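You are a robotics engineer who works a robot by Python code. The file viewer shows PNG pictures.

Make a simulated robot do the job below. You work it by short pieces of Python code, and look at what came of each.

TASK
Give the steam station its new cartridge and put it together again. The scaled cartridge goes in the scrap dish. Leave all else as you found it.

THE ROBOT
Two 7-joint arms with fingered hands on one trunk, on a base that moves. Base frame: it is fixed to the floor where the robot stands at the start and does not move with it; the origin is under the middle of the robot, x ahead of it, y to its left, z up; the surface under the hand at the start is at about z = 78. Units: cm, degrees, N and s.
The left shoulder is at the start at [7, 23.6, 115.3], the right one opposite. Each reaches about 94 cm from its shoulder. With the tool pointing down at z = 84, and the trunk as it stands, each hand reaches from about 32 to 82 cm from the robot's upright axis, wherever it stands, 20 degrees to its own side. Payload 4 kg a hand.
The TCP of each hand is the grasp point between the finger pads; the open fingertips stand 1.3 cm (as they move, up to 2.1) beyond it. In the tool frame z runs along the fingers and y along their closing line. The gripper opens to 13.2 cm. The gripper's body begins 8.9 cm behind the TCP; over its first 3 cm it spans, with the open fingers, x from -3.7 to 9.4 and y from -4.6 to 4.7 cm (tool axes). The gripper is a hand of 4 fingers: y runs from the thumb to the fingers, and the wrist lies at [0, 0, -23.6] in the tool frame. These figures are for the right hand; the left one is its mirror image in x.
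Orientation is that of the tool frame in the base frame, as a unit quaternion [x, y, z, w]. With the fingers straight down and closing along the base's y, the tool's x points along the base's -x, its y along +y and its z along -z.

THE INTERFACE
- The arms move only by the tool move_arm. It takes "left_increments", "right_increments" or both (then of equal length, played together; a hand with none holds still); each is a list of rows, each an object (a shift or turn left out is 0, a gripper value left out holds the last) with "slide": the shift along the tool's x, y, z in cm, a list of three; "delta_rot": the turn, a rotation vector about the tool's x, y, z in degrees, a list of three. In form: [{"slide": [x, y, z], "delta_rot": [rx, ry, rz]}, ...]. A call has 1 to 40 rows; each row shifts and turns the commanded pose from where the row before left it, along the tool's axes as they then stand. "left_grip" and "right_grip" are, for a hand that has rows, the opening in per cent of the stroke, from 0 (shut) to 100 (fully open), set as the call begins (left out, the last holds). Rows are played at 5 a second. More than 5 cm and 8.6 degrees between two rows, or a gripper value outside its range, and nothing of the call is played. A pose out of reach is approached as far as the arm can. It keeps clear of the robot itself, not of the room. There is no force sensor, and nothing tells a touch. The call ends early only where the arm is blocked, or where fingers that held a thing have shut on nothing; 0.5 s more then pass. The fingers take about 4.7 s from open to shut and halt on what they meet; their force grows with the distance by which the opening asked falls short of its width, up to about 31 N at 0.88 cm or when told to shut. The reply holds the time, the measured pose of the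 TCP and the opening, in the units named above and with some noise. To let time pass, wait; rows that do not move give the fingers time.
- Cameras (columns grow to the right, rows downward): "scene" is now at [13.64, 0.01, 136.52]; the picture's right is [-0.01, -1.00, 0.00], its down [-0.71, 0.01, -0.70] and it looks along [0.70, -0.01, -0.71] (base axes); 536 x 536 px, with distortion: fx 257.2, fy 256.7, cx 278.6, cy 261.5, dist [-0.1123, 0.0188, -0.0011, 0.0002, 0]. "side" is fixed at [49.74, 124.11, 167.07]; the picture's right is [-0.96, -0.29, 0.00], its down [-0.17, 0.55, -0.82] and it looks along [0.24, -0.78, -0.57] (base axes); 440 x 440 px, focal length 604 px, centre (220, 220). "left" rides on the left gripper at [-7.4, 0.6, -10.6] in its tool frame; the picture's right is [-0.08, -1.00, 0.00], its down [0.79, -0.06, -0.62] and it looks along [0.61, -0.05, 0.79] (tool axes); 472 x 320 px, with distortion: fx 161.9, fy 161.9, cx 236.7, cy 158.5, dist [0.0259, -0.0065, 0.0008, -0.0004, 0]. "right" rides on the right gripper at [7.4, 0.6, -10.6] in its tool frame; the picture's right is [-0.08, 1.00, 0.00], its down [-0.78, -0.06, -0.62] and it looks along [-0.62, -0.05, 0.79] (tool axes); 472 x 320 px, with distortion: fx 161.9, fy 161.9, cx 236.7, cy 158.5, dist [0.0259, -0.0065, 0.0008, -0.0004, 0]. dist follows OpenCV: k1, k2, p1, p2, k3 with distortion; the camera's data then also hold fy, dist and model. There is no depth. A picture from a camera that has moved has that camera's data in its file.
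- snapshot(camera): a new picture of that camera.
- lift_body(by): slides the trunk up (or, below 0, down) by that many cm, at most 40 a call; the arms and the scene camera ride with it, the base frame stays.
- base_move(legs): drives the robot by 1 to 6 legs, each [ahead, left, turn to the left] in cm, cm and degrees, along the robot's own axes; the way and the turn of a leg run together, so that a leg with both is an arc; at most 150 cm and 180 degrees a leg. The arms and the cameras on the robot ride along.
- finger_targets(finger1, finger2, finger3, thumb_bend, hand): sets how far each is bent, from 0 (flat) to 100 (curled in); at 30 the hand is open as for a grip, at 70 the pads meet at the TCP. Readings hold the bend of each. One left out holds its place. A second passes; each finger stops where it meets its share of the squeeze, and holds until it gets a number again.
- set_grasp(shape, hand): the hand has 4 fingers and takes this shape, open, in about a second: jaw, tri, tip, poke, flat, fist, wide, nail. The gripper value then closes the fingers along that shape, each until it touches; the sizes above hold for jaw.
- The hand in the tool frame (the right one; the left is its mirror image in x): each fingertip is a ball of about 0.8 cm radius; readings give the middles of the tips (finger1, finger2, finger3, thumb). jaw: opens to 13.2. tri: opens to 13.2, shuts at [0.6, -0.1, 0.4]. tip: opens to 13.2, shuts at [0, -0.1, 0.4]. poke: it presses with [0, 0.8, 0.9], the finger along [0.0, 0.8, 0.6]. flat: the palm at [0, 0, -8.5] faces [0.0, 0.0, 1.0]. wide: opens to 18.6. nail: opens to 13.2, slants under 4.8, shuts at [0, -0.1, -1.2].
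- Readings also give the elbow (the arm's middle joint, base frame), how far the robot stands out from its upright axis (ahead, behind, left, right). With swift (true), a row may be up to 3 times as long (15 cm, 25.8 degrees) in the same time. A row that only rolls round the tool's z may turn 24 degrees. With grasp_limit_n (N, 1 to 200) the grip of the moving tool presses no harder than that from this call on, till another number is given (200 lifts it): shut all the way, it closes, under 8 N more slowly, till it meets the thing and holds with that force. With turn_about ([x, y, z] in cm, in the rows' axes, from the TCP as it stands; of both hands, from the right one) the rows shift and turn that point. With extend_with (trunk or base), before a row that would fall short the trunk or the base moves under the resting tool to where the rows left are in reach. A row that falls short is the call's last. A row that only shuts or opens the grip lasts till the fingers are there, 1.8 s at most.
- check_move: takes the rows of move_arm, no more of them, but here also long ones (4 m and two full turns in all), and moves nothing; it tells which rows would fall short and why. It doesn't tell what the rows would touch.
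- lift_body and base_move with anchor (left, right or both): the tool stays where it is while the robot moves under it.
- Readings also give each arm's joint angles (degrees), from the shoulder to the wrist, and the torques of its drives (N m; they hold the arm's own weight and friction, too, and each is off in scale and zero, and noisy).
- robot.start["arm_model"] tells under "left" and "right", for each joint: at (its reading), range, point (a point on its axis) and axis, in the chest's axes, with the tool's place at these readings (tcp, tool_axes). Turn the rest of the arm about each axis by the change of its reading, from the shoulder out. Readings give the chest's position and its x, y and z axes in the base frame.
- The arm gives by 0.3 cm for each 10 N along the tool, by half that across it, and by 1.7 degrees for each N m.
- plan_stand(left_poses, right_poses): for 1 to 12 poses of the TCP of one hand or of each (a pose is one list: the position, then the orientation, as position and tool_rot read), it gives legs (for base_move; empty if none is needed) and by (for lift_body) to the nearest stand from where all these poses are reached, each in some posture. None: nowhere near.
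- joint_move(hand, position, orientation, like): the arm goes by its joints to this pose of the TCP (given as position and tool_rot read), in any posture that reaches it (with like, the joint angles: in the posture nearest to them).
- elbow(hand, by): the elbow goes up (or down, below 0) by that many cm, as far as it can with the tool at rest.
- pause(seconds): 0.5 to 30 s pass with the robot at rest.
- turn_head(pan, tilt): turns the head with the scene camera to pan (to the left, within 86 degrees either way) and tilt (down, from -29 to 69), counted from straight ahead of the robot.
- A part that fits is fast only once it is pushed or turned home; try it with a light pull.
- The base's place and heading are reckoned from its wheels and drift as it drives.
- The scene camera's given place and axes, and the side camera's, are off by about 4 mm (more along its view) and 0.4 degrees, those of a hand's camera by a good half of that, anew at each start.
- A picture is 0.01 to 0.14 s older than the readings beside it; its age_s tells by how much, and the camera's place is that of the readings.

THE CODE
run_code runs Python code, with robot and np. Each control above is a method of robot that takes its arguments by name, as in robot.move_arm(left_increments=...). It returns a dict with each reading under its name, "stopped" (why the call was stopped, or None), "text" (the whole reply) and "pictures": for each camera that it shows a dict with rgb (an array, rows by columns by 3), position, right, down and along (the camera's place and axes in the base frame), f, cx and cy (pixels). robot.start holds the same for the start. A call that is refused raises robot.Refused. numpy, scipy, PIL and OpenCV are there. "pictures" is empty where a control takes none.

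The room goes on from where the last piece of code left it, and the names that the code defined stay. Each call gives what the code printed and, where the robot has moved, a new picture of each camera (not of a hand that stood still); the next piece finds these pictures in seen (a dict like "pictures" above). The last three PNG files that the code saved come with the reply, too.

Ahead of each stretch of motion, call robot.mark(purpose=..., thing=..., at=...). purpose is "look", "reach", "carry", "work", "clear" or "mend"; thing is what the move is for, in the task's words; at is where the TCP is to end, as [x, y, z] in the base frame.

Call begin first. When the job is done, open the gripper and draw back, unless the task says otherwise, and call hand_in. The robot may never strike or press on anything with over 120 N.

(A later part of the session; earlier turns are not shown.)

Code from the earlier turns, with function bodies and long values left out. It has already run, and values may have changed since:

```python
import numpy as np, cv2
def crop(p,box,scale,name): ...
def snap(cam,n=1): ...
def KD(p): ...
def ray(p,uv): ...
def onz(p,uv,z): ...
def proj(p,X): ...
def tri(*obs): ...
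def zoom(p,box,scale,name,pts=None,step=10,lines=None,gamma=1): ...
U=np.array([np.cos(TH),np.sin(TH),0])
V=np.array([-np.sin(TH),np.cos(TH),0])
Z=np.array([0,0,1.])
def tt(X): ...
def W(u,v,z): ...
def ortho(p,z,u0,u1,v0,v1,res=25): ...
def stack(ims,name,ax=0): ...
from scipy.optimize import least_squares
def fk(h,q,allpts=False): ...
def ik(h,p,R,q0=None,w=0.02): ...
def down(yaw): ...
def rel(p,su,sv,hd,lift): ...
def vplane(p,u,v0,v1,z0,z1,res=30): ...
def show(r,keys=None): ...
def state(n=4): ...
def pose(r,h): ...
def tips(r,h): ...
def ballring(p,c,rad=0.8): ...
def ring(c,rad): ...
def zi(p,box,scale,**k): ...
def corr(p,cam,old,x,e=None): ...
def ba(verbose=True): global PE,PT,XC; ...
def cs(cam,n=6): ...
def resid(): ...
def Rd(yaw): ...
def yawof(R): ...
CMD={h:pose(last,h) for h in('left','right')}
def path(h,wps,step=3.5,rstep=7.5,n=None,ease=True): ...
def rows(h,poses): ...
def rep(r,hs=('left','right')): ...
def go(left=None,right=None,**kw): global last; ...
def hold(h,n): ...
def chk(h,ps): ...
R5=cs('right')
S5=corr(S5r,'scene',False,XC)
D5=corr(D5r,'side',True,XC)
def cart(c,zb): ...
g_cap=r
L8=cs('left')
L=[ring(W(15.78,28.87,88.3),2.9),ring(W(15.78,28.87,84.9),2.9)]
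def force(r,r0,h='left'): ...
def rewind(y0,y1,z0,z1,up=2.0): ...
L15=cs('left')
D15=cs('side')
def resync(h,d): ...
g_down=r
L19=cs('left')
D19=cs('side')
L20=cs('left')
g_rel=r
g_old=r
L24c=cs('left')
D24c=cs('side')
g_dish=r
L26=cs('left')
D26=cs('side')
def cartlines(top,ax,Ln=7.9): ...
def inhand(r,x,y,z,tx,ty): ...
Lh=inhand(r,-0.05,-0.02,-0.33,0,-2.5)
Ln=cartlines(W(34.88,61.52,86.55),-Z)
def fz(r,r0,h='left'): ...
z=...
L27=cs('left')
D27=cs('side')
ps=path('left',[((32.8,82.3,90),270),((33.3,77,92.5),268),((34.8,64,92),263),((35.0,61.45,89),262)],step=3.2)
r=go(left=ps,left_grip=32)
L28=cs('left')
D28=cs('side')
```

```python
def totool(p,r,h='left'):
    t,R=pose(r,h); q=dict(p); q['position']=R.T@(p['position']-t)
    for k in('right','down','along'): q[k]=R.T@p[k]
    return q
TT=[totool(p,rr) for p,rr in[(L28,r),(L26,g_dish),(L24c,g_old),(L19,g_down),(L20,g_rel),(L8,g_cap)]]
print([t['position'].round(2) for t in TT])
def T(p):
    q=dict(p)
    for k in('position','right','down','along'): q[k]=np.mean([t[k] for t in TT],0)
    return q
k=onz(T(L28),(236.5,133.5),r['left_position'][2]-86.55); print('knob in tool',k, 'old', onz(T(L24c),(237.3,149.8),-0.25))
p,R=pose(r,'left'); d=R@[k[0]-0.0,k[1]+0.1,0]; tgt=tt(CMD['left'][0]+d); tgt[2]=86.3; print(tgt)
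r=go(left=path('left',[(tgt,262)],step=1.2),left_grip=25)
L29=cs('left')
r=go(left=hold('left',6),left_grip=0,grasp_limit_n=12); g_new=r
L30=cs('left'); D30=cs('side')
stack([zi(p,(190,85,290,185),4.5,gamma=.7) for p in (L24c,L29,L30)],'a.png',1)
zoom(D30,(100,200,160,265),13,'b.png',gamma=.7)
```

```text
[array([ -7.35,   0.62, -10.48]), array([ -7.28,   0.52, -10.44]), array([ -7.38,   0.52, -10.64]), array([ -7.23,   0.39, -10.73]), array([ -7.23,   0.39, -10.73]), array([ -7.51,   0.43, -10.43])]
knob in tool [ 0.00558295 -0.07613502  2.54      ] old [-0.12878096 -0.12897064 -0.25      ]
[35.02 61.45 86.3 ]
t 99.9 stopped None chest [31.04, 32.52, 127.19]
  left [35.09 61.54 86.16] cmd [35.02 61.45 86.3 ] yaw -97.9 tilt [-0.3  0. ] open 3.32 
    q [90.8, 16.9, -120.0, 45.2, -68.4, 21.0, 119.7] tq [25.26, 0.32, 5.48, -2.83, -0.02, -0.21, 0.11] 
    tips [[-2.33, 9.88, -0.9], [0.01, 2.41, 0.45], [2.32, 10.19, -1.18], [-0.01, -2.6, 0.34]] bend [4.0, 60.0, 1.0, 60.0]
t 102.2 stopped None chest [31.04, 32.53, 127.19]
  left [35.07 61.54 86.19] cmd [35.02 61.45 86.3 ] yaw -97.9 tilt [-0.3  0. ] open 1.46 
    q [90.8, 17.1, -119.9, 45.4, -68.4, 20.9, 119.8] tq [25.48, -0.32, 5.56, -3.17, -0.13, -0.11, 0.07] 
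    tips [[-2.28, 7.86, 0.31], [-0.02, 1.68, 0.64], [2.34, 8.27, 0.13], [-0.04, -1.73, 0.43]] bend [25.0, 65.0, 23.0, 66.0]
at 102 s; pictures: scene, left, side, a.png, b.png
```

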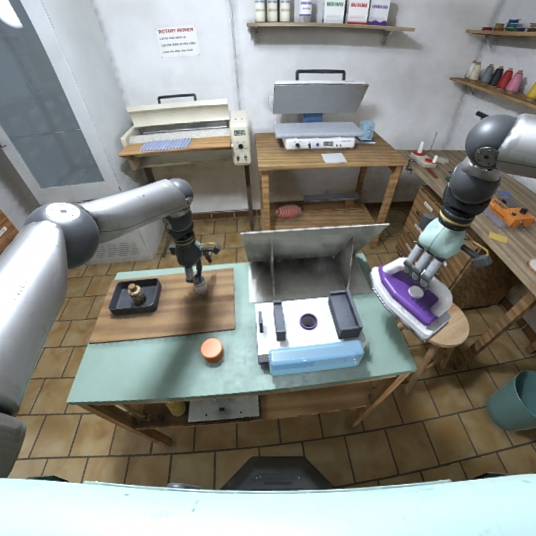

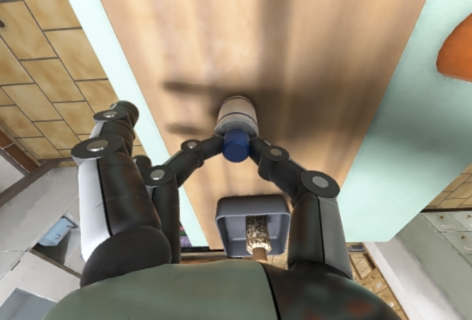

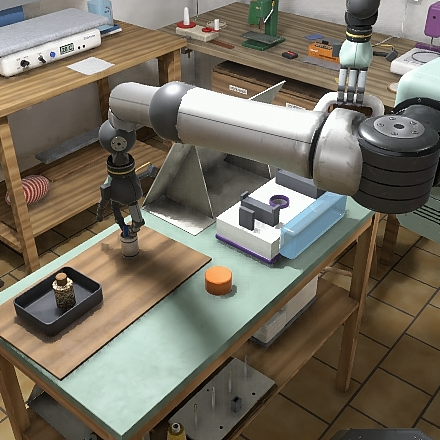

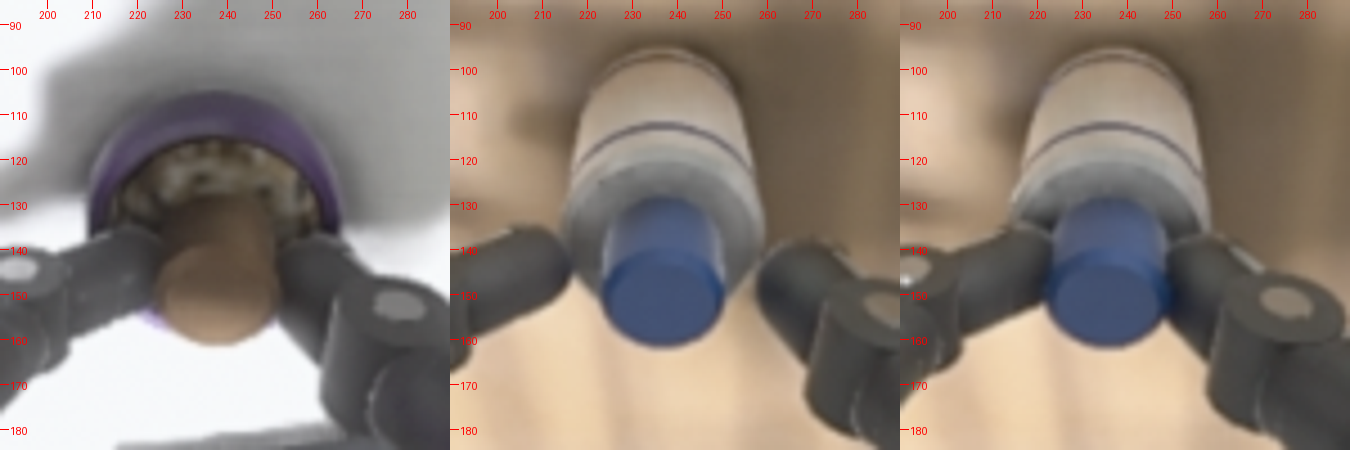

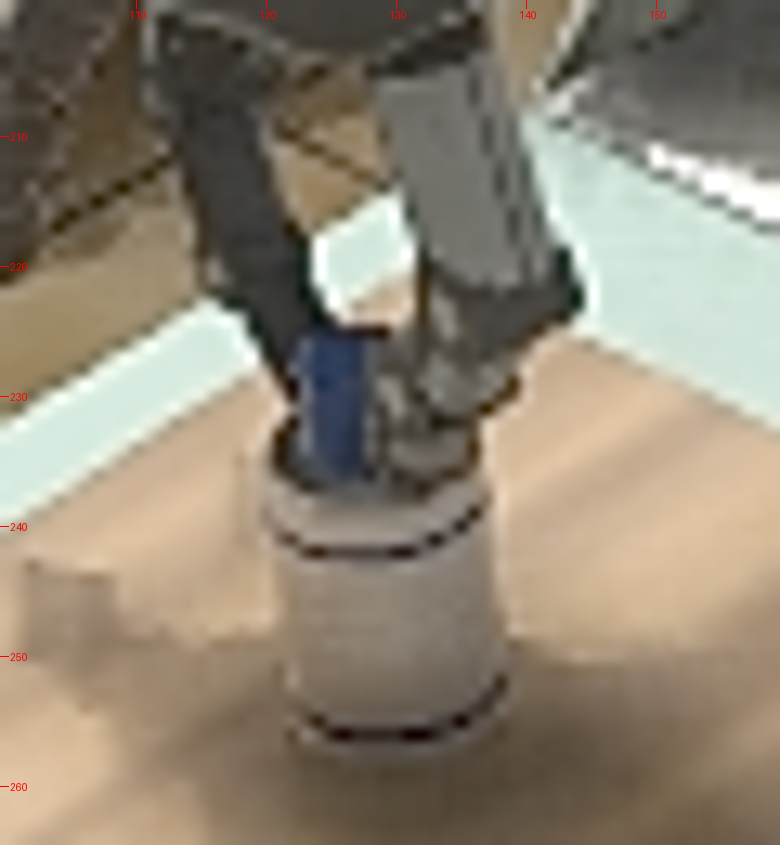

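```python
robot.mark(purpose='carry',thing='new cartridge',at=W(15.8,28.85,87.5).round(1).tolist())
ps=path('left',[((35.0,61.45,89),262),((29,58.5,96),261),((20.5,51,100),259),((16.2,34,100),256),((15.8,28.9,97.5),255),((15.8,28.83,94.4),255)],step=3.5)
print(np.array([tt(p) for p,R in ps]))
r=go(left=ps); g_hov=r
L31=cs('left'); D31=cs('side'); S31=cs('scene')
stack([zi(p,(195,70,280,175),6,gamma=.7,step=5) for p in (L30,L31)],'a.png',1)
stack([zi(D31,(260,160,300,215),13,step=5),zi(S31,(288,285,328,340),13,step=5)],'b.png',1)
```

```text
[[ 35.01  61.45  88.27]
 [ 34.16  61.09  91.35]
 [ 32.05  60.12  93.67]
 [ 29.65  58.88  95.54]
 [ 27.21  57.36  97.15]
 [ 24.76  55.62  98.48]
 [ 22.42  53.56  99.52]
 [ 20.48  50.97 100.  ]
 [ 19.22  47.93 100.  ]
 [ 18.24  44.79 100.  ]
 [ 17.45  41.6  100.  ]
 [ 16.82  38.37 100.  ]
 [ 16.33  35.11 100.  ]
 [ 16.01  31.88  99.61]
 [ 15.81  29.09  97.98]
 [ 15.8   28.84  95.55]
 [ 15.8   28.83  94.4 ]]
t 106.0 stopped None chest [30.95, 32.38, 127.27]
  left [15.65 28.85 94.36] cmd [15.8  28.83 94.4 ] yaw -104.9 tilt [-0.2  0.3] open 1.45 
    q [103.2, -7.8, -112.6, 74.8, -69.8, 18.8, 163.8] tq [20.73, 2.77, 8.05, -2.48, -0.01, -0.23, 0.13] 
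    tips [[-2.2, 7.79, 0.39], [-0.02, 1.68, 0.64], [2.27, 8.01, 0.29], [-0.04, -1.73, 0.43]] bend [26.0, 65.0, 24.0, 66.0]
at 106 s; pictures: scene, left, side, a.png, b.png
```

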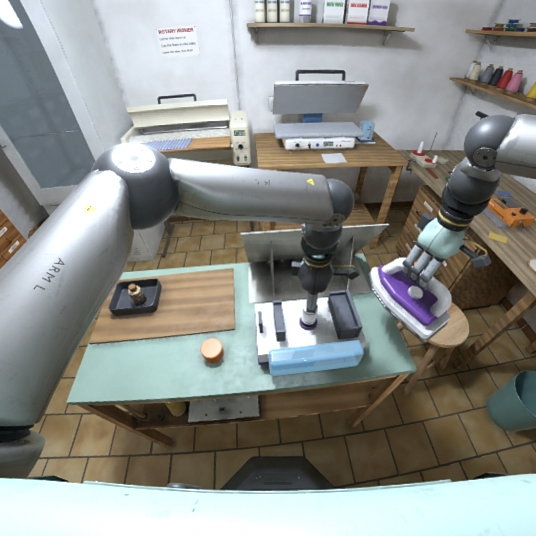

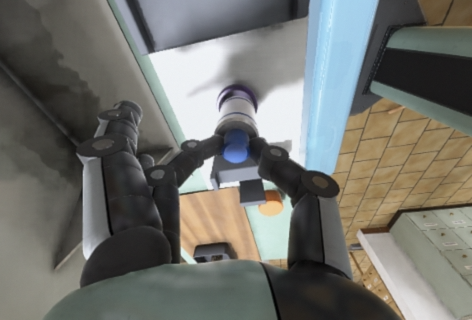

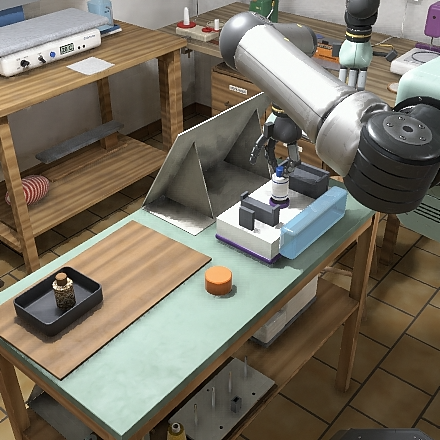

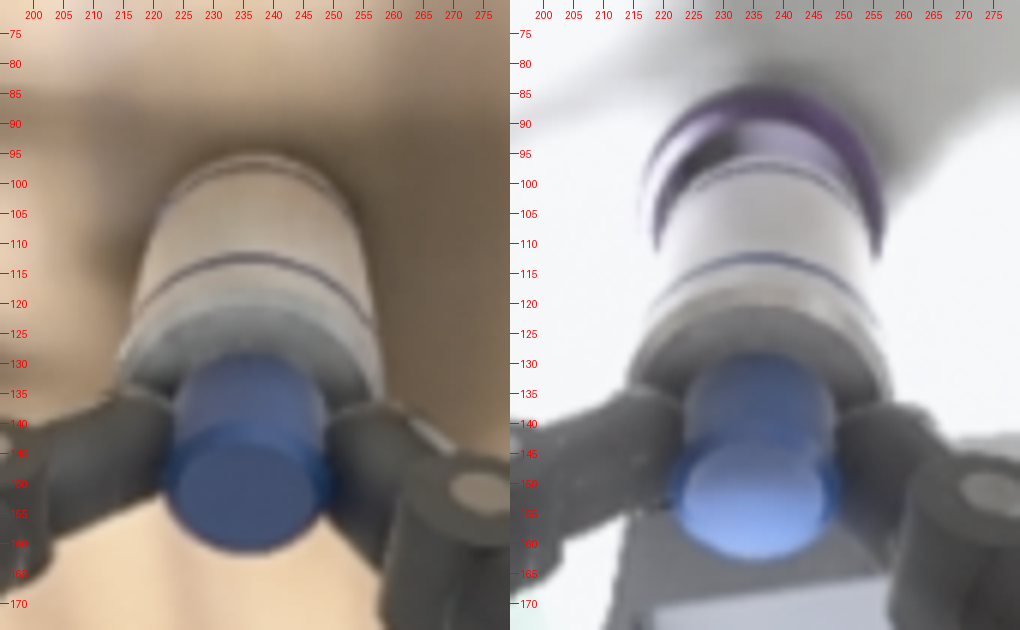

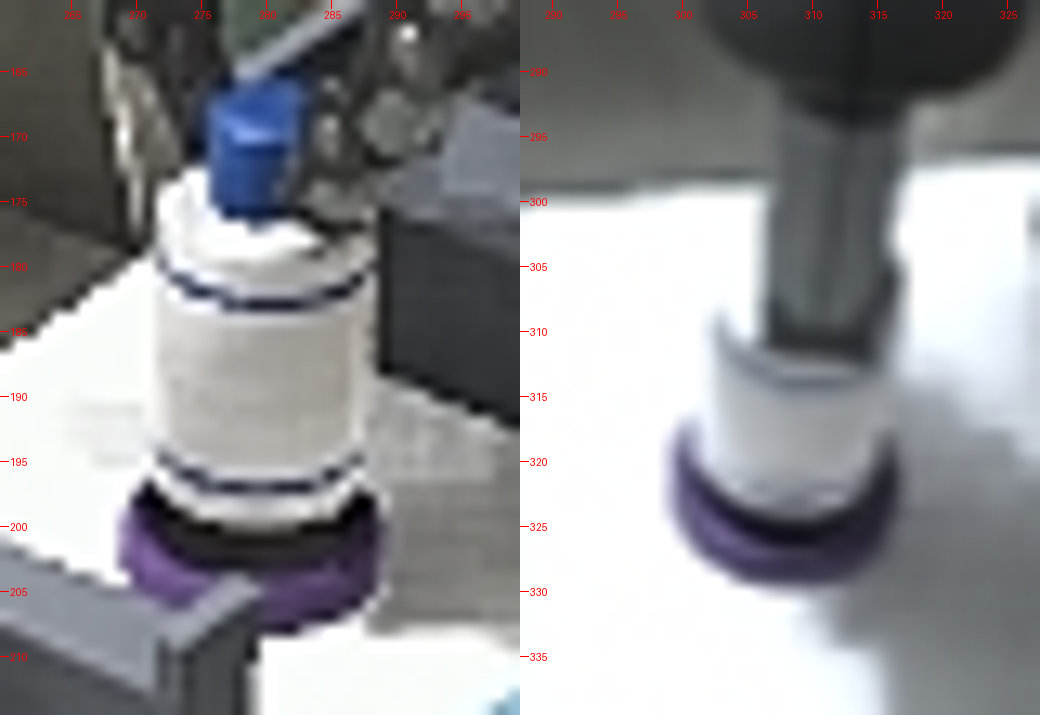

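```python
SU,SV=15.83,28.89
r=go(left=[(W(SU,SV,z),Rd(255)) for z in (94.0,93.5,93.0,92.5)])
F=fz(r,g_hov)
if F[2]>-6 and r['left_position'][2]<92.8:
    z=87.75
    r=go(left=path('left',[((SU,SV,z),255)],step=1.0))
    while fz(r,g_old)[2]>-3 and z>87.2:
        z-=0.2; r=go(left=[(W(SU,SV,z),Rd(255))])
L32=cs('left'); D32=cs('side'); S32=cs('scene')
stack([zi(p,(195,85,280,175),6,gamma=.7,step=5) for p in (L24c,L32)],'a.png',1)
stack([zi(p,(260,175,300,215),13,step=5) for p in (D24c,D32)],'b.png',1)
```

```text
t 107.2 stopped None chest [30.94, 32.34, 127.27]
  left [15.67 28.92 92.49] cmd [15.83 28.89 92.5 ] yaw -104.9 tilt [-0.1  0.2] open 1.45 
    q [101.2, -7.8, -113.4, 74.4, -68.7, 17.1, 163.6] tq [20.64, 1.46, 7.86, -2.82, -0.14, -0.12, 0.08] 
    tips [[-2.2, 7.79, 0.39], [-0.02, 1.68, 0.64], [2.27, 8.01, 0.29], [-0.04, -1.73, 0.43]] bend [26.0, 65.0, 24.0, 66.0]
   F [-0.3  0.3  0. ] dtq [-0.09 -1.31 -0.19 -0.34 -0.13  0.11 -0.05]
t 109.2 stopped None chest [30.94, 32.31, 127.31]
  left [15.64 28.99 87.67] cmd [15.83 28.89 87.75] yaw -104.9 tilt [-0.1  0.2] open 1.42 
    q [94.3, -8.4, -113.6, 70.6, -68.3, 11.8, 160.9] tq [21.46, 2.32, 7.01, -2.1, -0.51, -0.37, 0.06] 
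    tips [[-2.2, 7.79, 0.39], [-0.02, 1.68, 0.64], [2.27, 8.01, 0.29], [-0.04, -1.73, 0.43]] bend [26.0, 65.0, 24.0, 66.0]
   F [ 1.6  1.1 -0.9] dtq [ 0.08  1.25 -0.96 -1.01 -0.28 -0.31 -0.06]
t 109.9 stopped None chest [30.93, 32.32, 127.32]
  left [15.67 28.86 87.57] cmd [15.83 28.89 87.55] yaw -104.9 tilt [-0.1  0.2] open 1.42 
    q [94.2, -8.5, -113.6, 70.4, -68.2, 11.7, 160.8] tq [20.65, 1.84, 6.07, -2.39, -0.76, -0.46, 0.04] 
    tips [[-2.2, 7.79, 0.39], [-0.02, 1.68, 0.64], [2.27, 8.01, 0.29], [-0.04, -1.73, 0.43]] bend [26.0, 65.0, 24.0, 66.0]
   F [ 2.   1.9 -2.9] dtq [-0.73  0.77 -1.9  -1.3  -0.53 -0.4  -0.08]
t 110.2 stopped None chest [30.92, 32.33, 127.32]
  left [15.65 28.85 87.55] cmd [15.83 28.89 87.35] yaw -105.0 tilt [-0.1  0.1] open 1.42 
    q [94.1, -8.4, -113.6, 70.5, -68.2, 11.6, 160.9] tq [18.26, 1.75, 5.52, -2.03, -0.71, -0.32, 0.05] 
    tips [[-2.2, 7.79, 0.39], [0.0, 1.63, 0.49], [2.27, 8.01, 0.29], [-0.04, -1.73, 0.43]] bend [26.0, 65.0, 24.0, 66.0]
   F [ 1.4  1.6 -6.6] dtq [-3.12  0.68 -2.45 -0.94 -0.48 -0.26 -0.07]
at 110 s; pictures: scene, left, side, a.png, b.png
```

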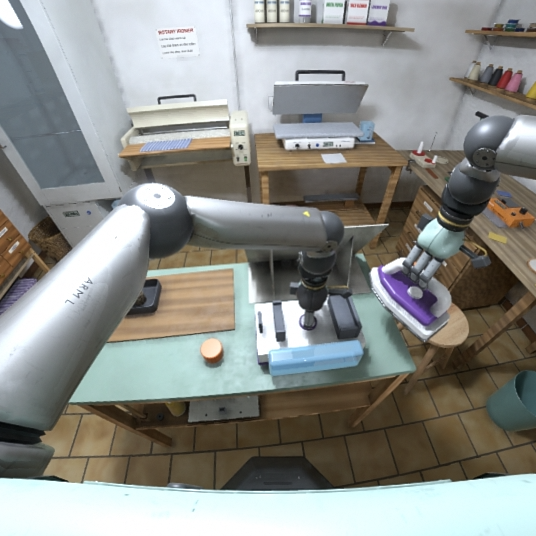

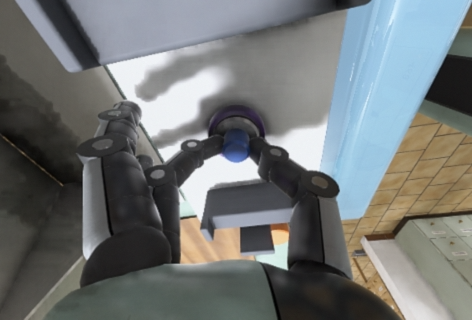

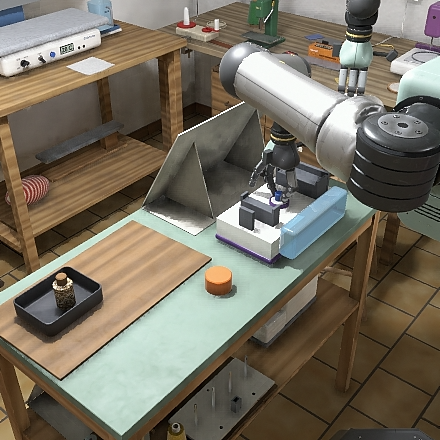

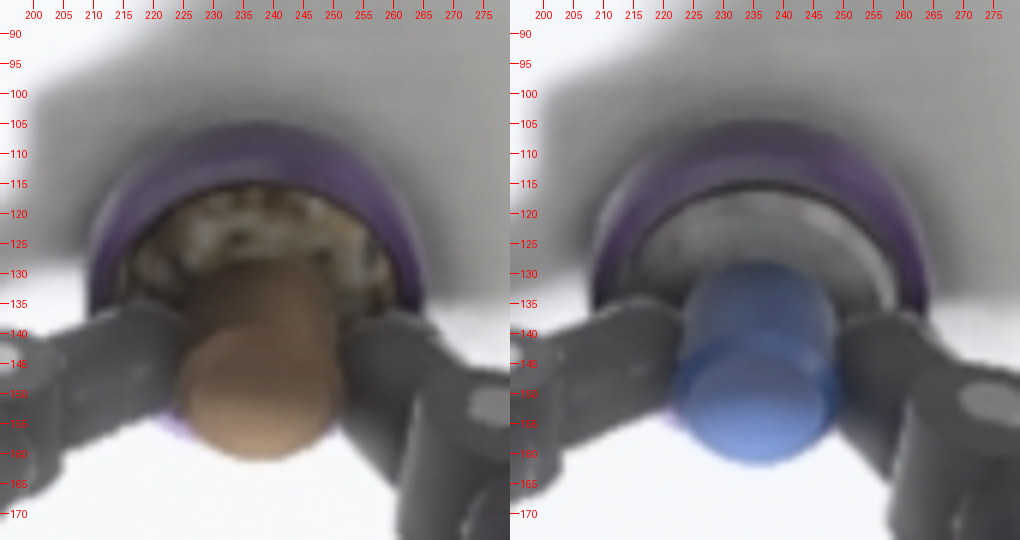

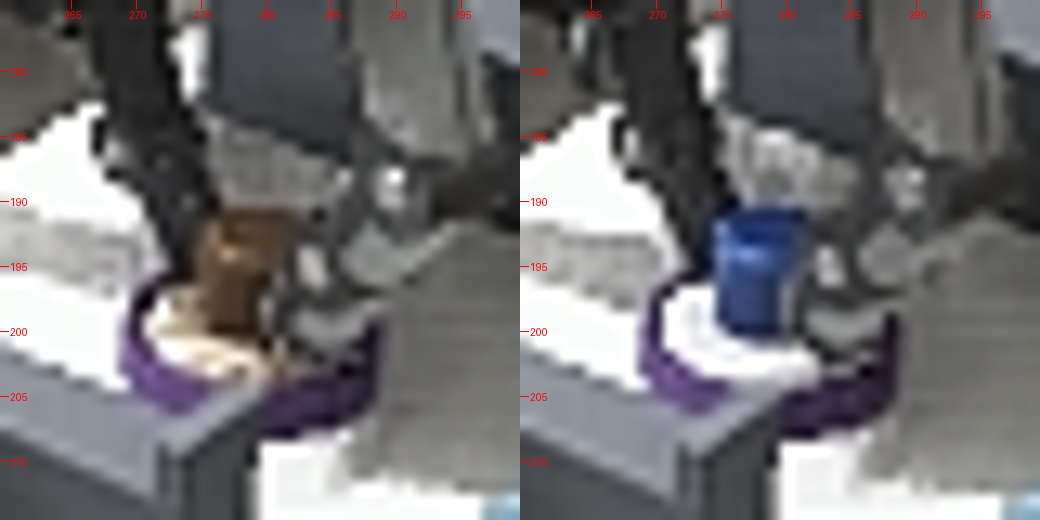

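```python
robot.mark(purpose='clear',thing='new cartridge',at=W(15.7,30,93.5).round(1).tolist())
r=go(left=[(W(SU,SV,87.6),Rd(255))]*4,left_grip=32)
assert r['left_opening']>3.2
r=go(left=path('left',[((SU,SV,90),255),((15.6,30.5,93.8),255)],step=2.8),left_grip=60)
robot.mark(purpose='reach',thing='cap of the steam station',at=W(12.45,56.1,80.1).round(1).tolist())
r=robot.set_grasp(shape='jaw',hand='left')
r=go(left=path('left',[((13.2,48,93.8),256),((12.5,55.6,89),257),((12.5,56.05,84.3),257)],step=3.5),left_grip=58)
L33=cs('left'); D33=cs('side'); S33=cs('scene'); R33=cs('right')
Lc=[ring(W(12.36,56.2,z),2.9) for z in(78.1,81.45)]
zoom(L33,(180,70,300,180),7,'a.png',lines=Lc,step=5)
stack([zi(p,(260,178,300,218),9,step=5) for p in (D19,D33)]+[zi(S33,(288,300,328,340),9,step=5)],'b.png',1)
stack([zi(R5,(150,0,330,230),3),zi(R33,(150,0,330,230),3)],'c.png',1)
```

```text
t 111.5 stopped None chest [30.97, 32.35, 127.31]
  left [15.71 29.06 87.42] cmd [15.83 28.89 87.6 ] yaw -105.0 tilt [-0.1  0.2] open 4.15 
    q [94.2, -8.4, -113.6, 70.5, -68.4, 11.7, 160.8] tq [21.02, 0.52, 7.71, -1.96, -0.12, -0.09, 0.1] 
    tips [[-2.29, 9.4, -0.53], [0.03, 2.87, 0.45], [2.31, 9.32, -0.56], [0.01, -2.86, 0.29]] bend [10.0, 57.0, 10.0, 58.0]
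t 112.7 stopped None chest [31.04, 32.34, 127.4]
  left [15.57 30.6  93.83] cmd [15.6 30.5 93.8] yaw -105.0 tilt [-0.1  0.1] open 7.87 
    q [99.8, -3.8, -108.2, 77.7, -73.6, 13.4, 162.4] tq [21.5, 0.94, 8.04, -2.1, -0.18, -0.02, 0.05] 
    tips [[-2.34, 10.18, -1.2], [0.03, 4.69, 0.58], [2.31, 10.3, -1.17], [0.01, -4.92, 0.36]] bend [1.0, 46.0, 0.0, 47.0]
t 117.0 stopped None chest [31.05, 32.43, 127.17]
  left [12.37 56.17 84.22] cmd [12.5  56.05 84.3 ] yaw -102.9 tilt [0.1 0.2] open 7.6 
    q [94.4, 35.2, -117.8, 109.6, -65.0, -5.2, 154.9] tq [18.21, -0.46, 8.34, 0.35, -0.23, -0.2, 0.11] 
    tips [[-2.28, 4.58, 0.41], [0.05, 4.61, 0.53], [2.29, 4.66, 0.5], [0.03, -4.72, 0.43]] bend [47.0, 47.0, 47.0, 47.0]
at 117 s; pictures: scene, left, side, a.png, b.png, c.png
```

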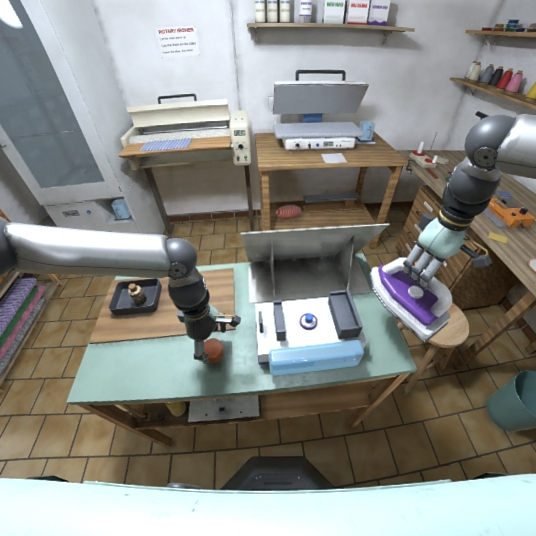

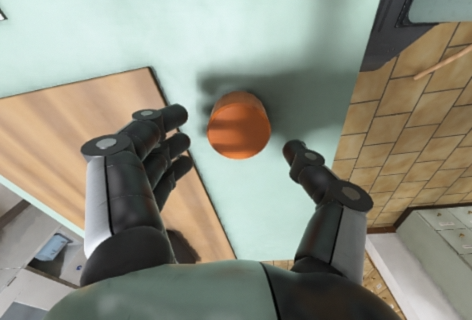

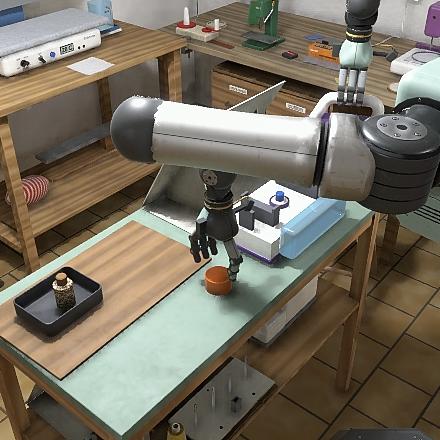

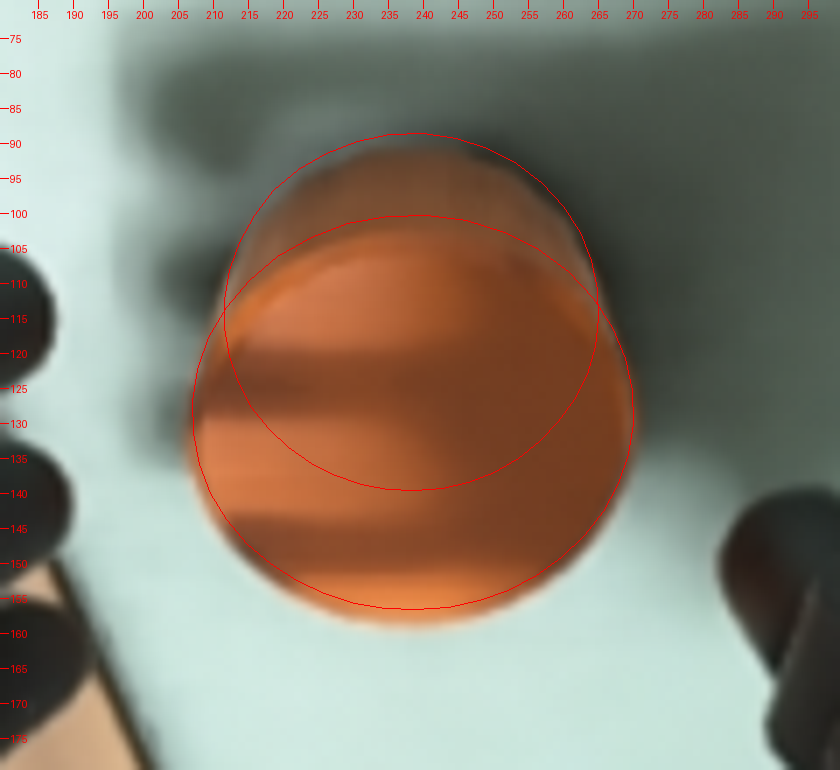

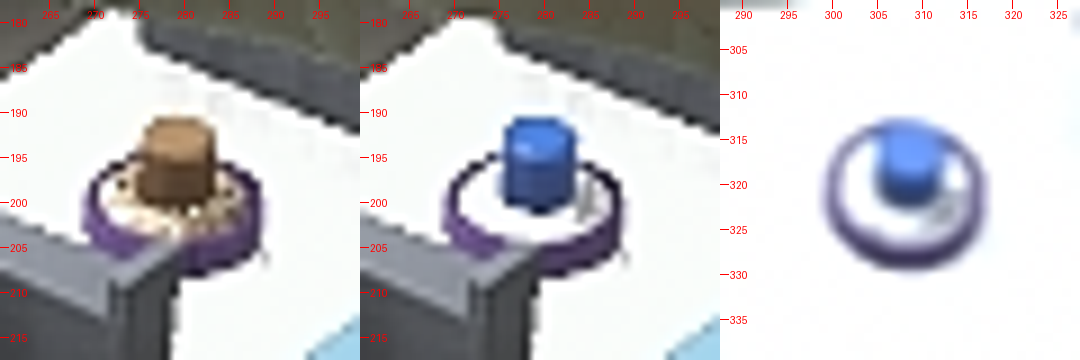

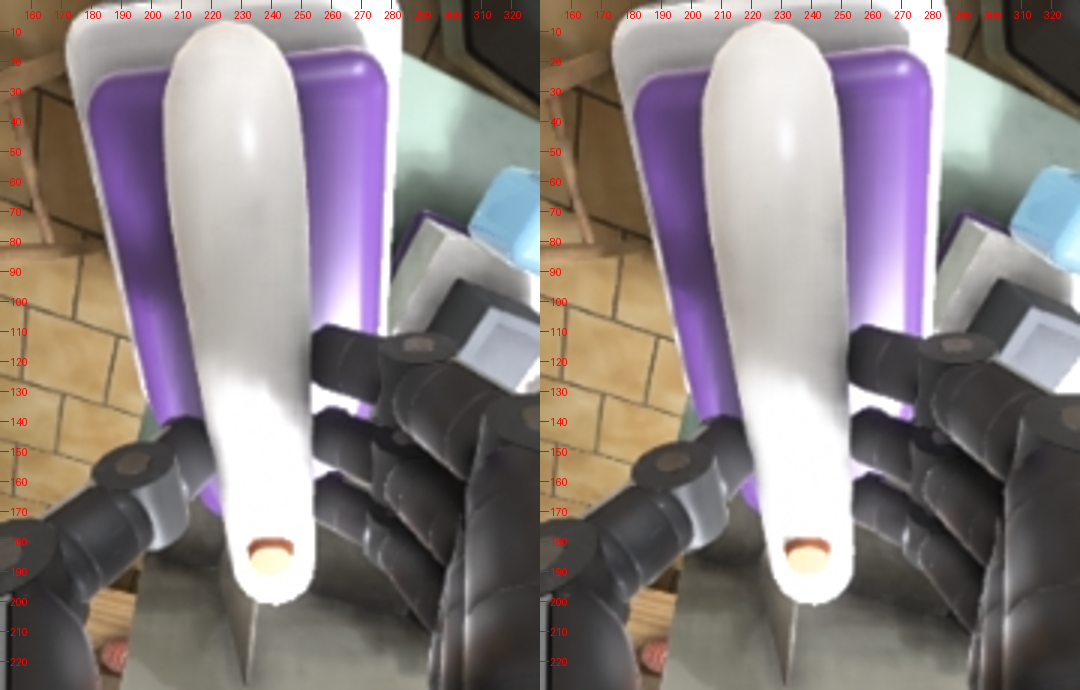

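```python
def capfit(p,dz,edges):
    # edges: left,right,bottom pixel of the cap's top outline; returns centre in tool frame
    q=T(p); t=np.linspace(0,2*np.pi,200)
    def f(x):
        uv=proj(q,np.c_[x[0]+x[2]*np.cos(t),x[1]+x[2]*np.sin(t),np.full(200,dz)])
        return np.array([uv[:,0].min(),uv[:,0].max(),uv[:,1].max()])-edges
    return least_squares(f,[0,0,2.9]).x.round(2)
k=capfit(L33,84.22-81.3,(206.5,270.3,159)); k0=capfit(L8,86.94-88.15,(196.5,279,188.5)); print(k,k0,capfit(L20,80.06-81.3,(197,280.5,186.5)))
p,R=pose(r,'left'); tgt=tt(CMD['left'][0]+R@[k[0]-k0[0],k[1]-k0[1],0]); tgt[2]=80.15; print(tgt)
r=go(left=path('left',[(tgt,257)],step=1.5),left_grip=54)
L34=cs('left')
r=go(left=hold('left',7),left_grip=0,grasp_limit_n=20); g_cap2=r
L35=cs('left'); D35=cs('side')
stack([zi(p,(170,85,310,205),3.3) for p in (L8,L34,L35)],'a.png',1)
zoom(D35,(180,235,260,305),11,'b.png',gamma=.7)
```

```text
[ 0.28 -0.28  3.  ] [ 0.22 -0.19  3.03] [-0.06 -0.23  3.01]
[12.43 56.13 80.15]
t 118.2 stopped None chest [31.07, 32.5, 127.64]
  left [12.46 56.29 80.16] cmd [12.43 56.13 80.15] yaw -102.9 tilt [0.1 0.2] open 7.11 
    q [89.5, 33.6, -119.9, 105.0, -60.8, -8.3, 152.0] tq [19.58, 0.37, 7.99, 0.96, -0.05, -0.22, 0.11] 
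    tips [[-2.33, 4.41, 0.47], [-0.05, 4.47, 0.55], [2.29, 4.42, 0.44], [-0.04, -4.4, 0.39]] bend [48.0, 48.0, 48.0, 48.0]
t 121.4 stopped None chest [31.06, 32.51, 127.63]
  left [12.4  56.27 80.21] cmd [12.43 56.13 80.15] yaw -102.9 tilt [0.1 0.2] open 4.73 
    q [89.5, 33.6, -119.9, 105.1, -60.8, -8.3, 152.0] tq [18.95, 0.33, 7.93, 0.64, -0.15, -0.1, 0.1] 
    tips [[-2.33, 2.48, 0.52], [0.03, 3.41, 0.45], [2.36, 2.7, 0.58], [0.06, -3.62, 0.33]] bend [60.0, 54.0, 59.0, 53.0]
at 121 s; pictures: scene, left, side, a.png, b.png
```

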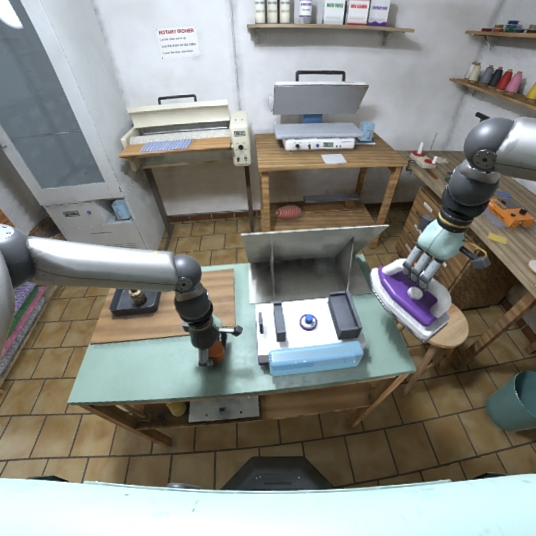

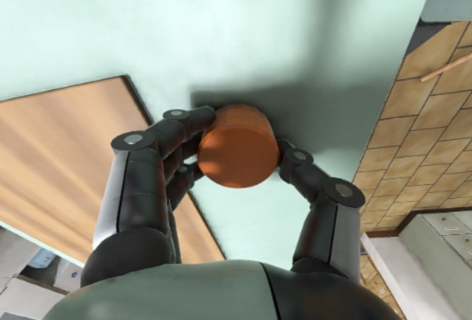

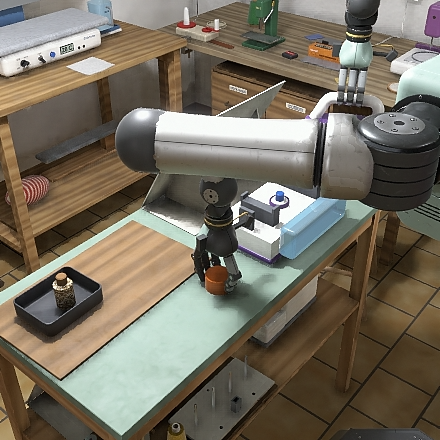

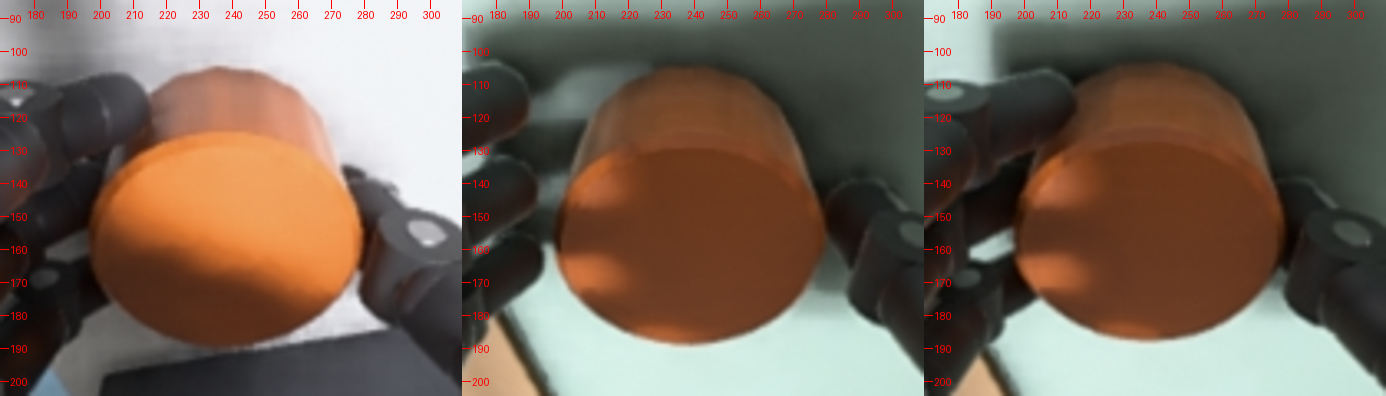

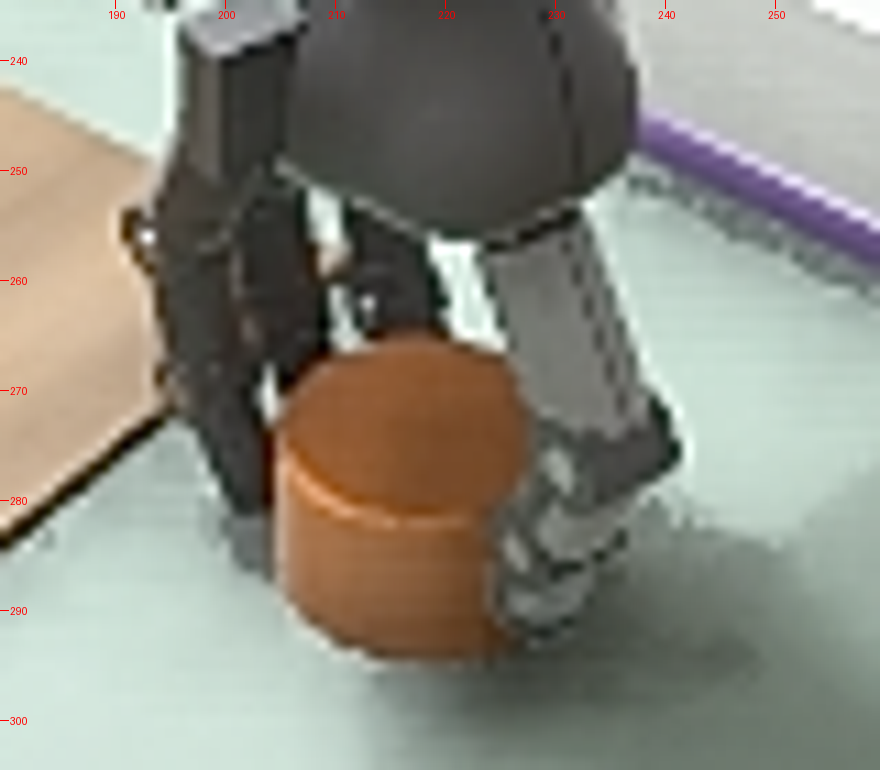

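```python
CU,CV=15.88,28.83
robot.mark(purpose='carry',thing='cap of the steam station',at=W(CU,CV,87.6).round(1).tolist())
ps=path('left',[((12.45,56,83),257),((13,51,93),257),((14.5,41,95.5),257),((CU,29.6,93.8),257),((CU,CV,91.5),257),((CU,CV,88.4),257)],step=3.2)
r=go(left=ps); g_hov=r
L36=cs('left'); D36=cs('side'); S36=cs('scene')
stack([zi(p,(170,85,310,205),3.3) for p in (L15,L35,L36)],'a.png',1)
stack([zi(d,(260,172,300,216),10,lines=L) for d in (D5,D15,D36)],'b.png',1)
stack([zi(d,(288,295,328,339),12,lines=L) for d in (S5,S36)],'c.png',1)
```

```text
t 125.5 stopped None chest [30.89, 32.5, 127.25]
  left [15.78 28.91 88.41] cmd [15.88 28.83 88.4 ] yaw -102.9 tilt [0.1 0.2] open 4.73 
    q [95.5, -8.6, -113.8, 71.0, -68.3, 12.6, 163.4] tq [21.37, 1.44, 7.95, -1.71, -0.18, -0.18, 0.13] 
    tips [[-2.33, 2.48, 0.52], [0.03, 3.41, 0.45], [2.36, 2.7, 0.58], [0.06, -3.62, 0.33]] bend [60.0, 54.0, 59.0, 53.0]
at 126 s; pictures: scene, left, side, a.png, b.png, c.png
```

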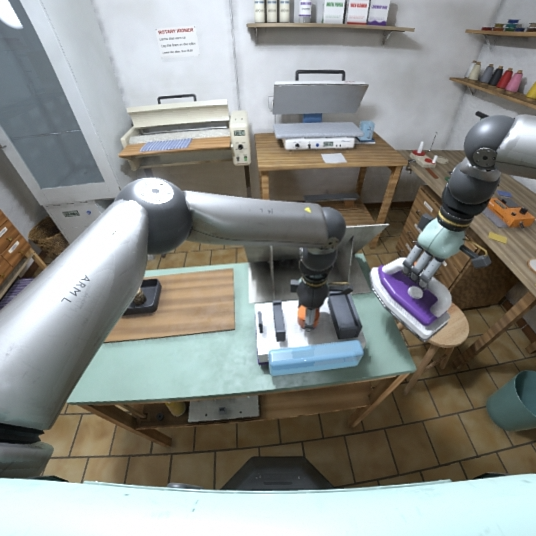

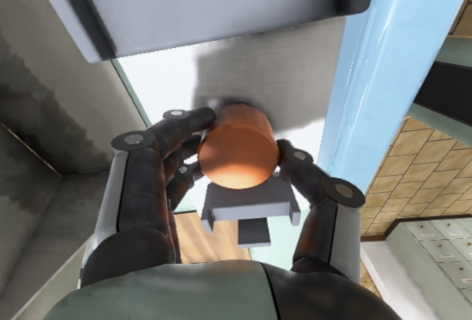

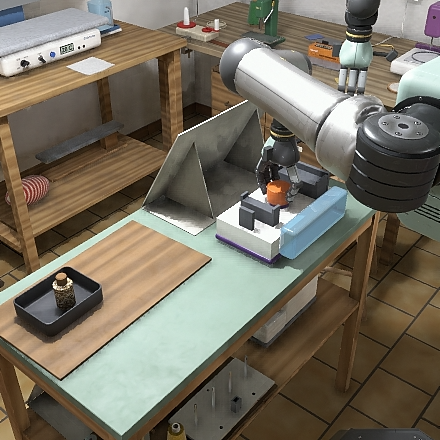

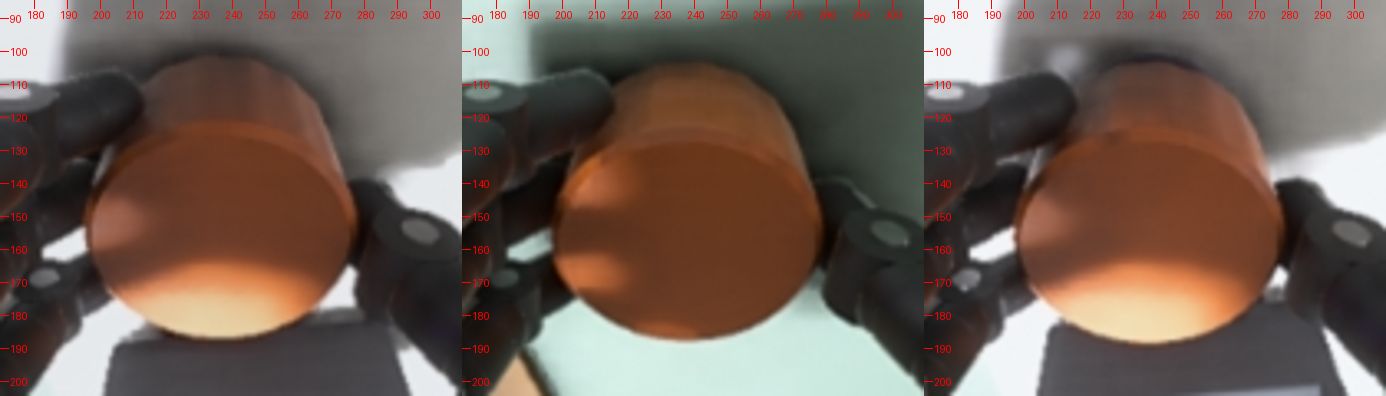

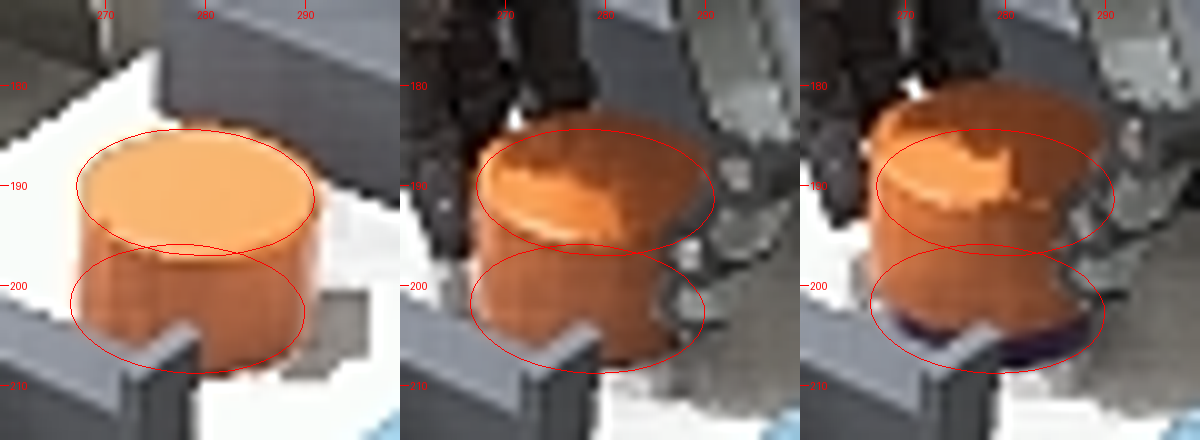

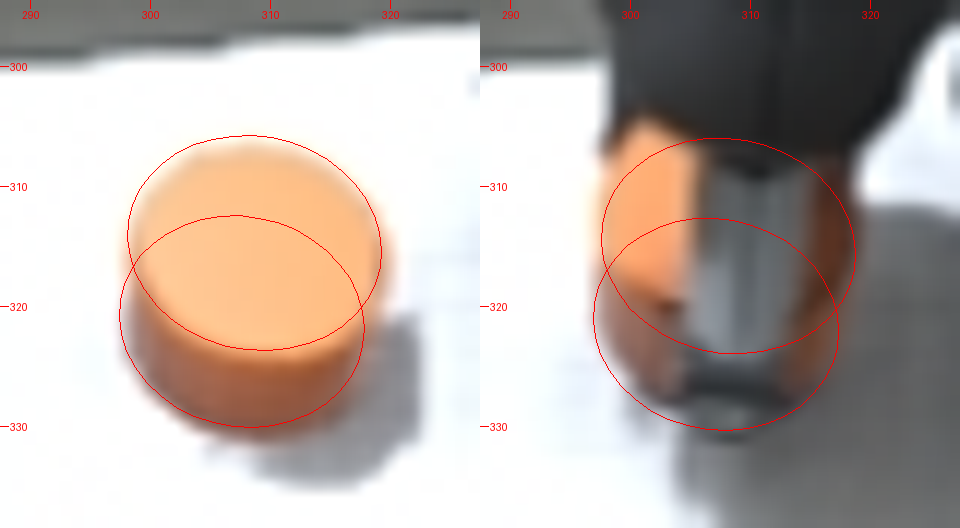

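```python
CU,CV=15.73,28.75
r=go(left=[(W(CU,CV,z),Rd(257)) for z in (88.2,87.85,87.55)]); z=87.55
while fz(r,g_hov)[2]>-4 and z>87.1:
    z-=0.2; r=go(left=[(W(CU,CV,z),Rd(257))])
L37=cs('left'); D37=cs('side')
stack([zi(p,(170,85,310,205),3.3) for p in (L15,L36,L37)],'a.png',1)
stack([zi(d,(260,172,300,216),10,lines=L) for d in (D5,D15,D37)],'b.png',1)
```

```text
t 126.4 stopped None chest [30.92, 32.46, 127.26]
  left [15.79 28.8  87.63] cmd [15.73 28.75 87.55] yaw -102.9 tilt [0.1 0.2] open 4.74 
    q [94.7, -8.8, -114.1, 70.6, -67.8, 12.0, 163.4] tq [19.46, 1.32, 6.88, -0.92, -0.69, 0.27, 0.12] 
    tips [[-2.36, 2.49, 0.59], [0.03, 3.41, 0.45], [2.36, 2.7, 0.58], [0.06, -3.62, 0.33]] bend [60.0, 54.0, 59.0, 53.0]
   F [-1.9  1.6 -2.5] dtq [-1.91 -0.12 -1.07  0.79 -0.51  0.45 -0.01]
t 126.7 stopped None chest [30.89, 32.49, 127.26]
  left [15.77 28.8  87.62] cmd [15.73 28.75 87.35] yaw -103.0 tilt [0.2 0.1] open 4.74 
    q [94.6, -8.8, -114.1, 70.7, -67.7, 11.8, 163.5] tq [17.14, 0.36, 6.23, -0.82, -0.56, 0.47, 0.01] 
    tips [[-2.36, 2.49, 0.59], [0.03, 3.41, 0.45], [2.36, 2.7, 0.58], [0.06, -3.62, 0.33]] bend [60.0, 54.0, 59.0, 53.0]
   F [-2.5  1.  -6.3] dtq [-4.23 -1.08 -1.72  0.89 -0.38  0.65 -0.12]
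at 127 s; pictures: scene, left, side, a.png, b.png
```

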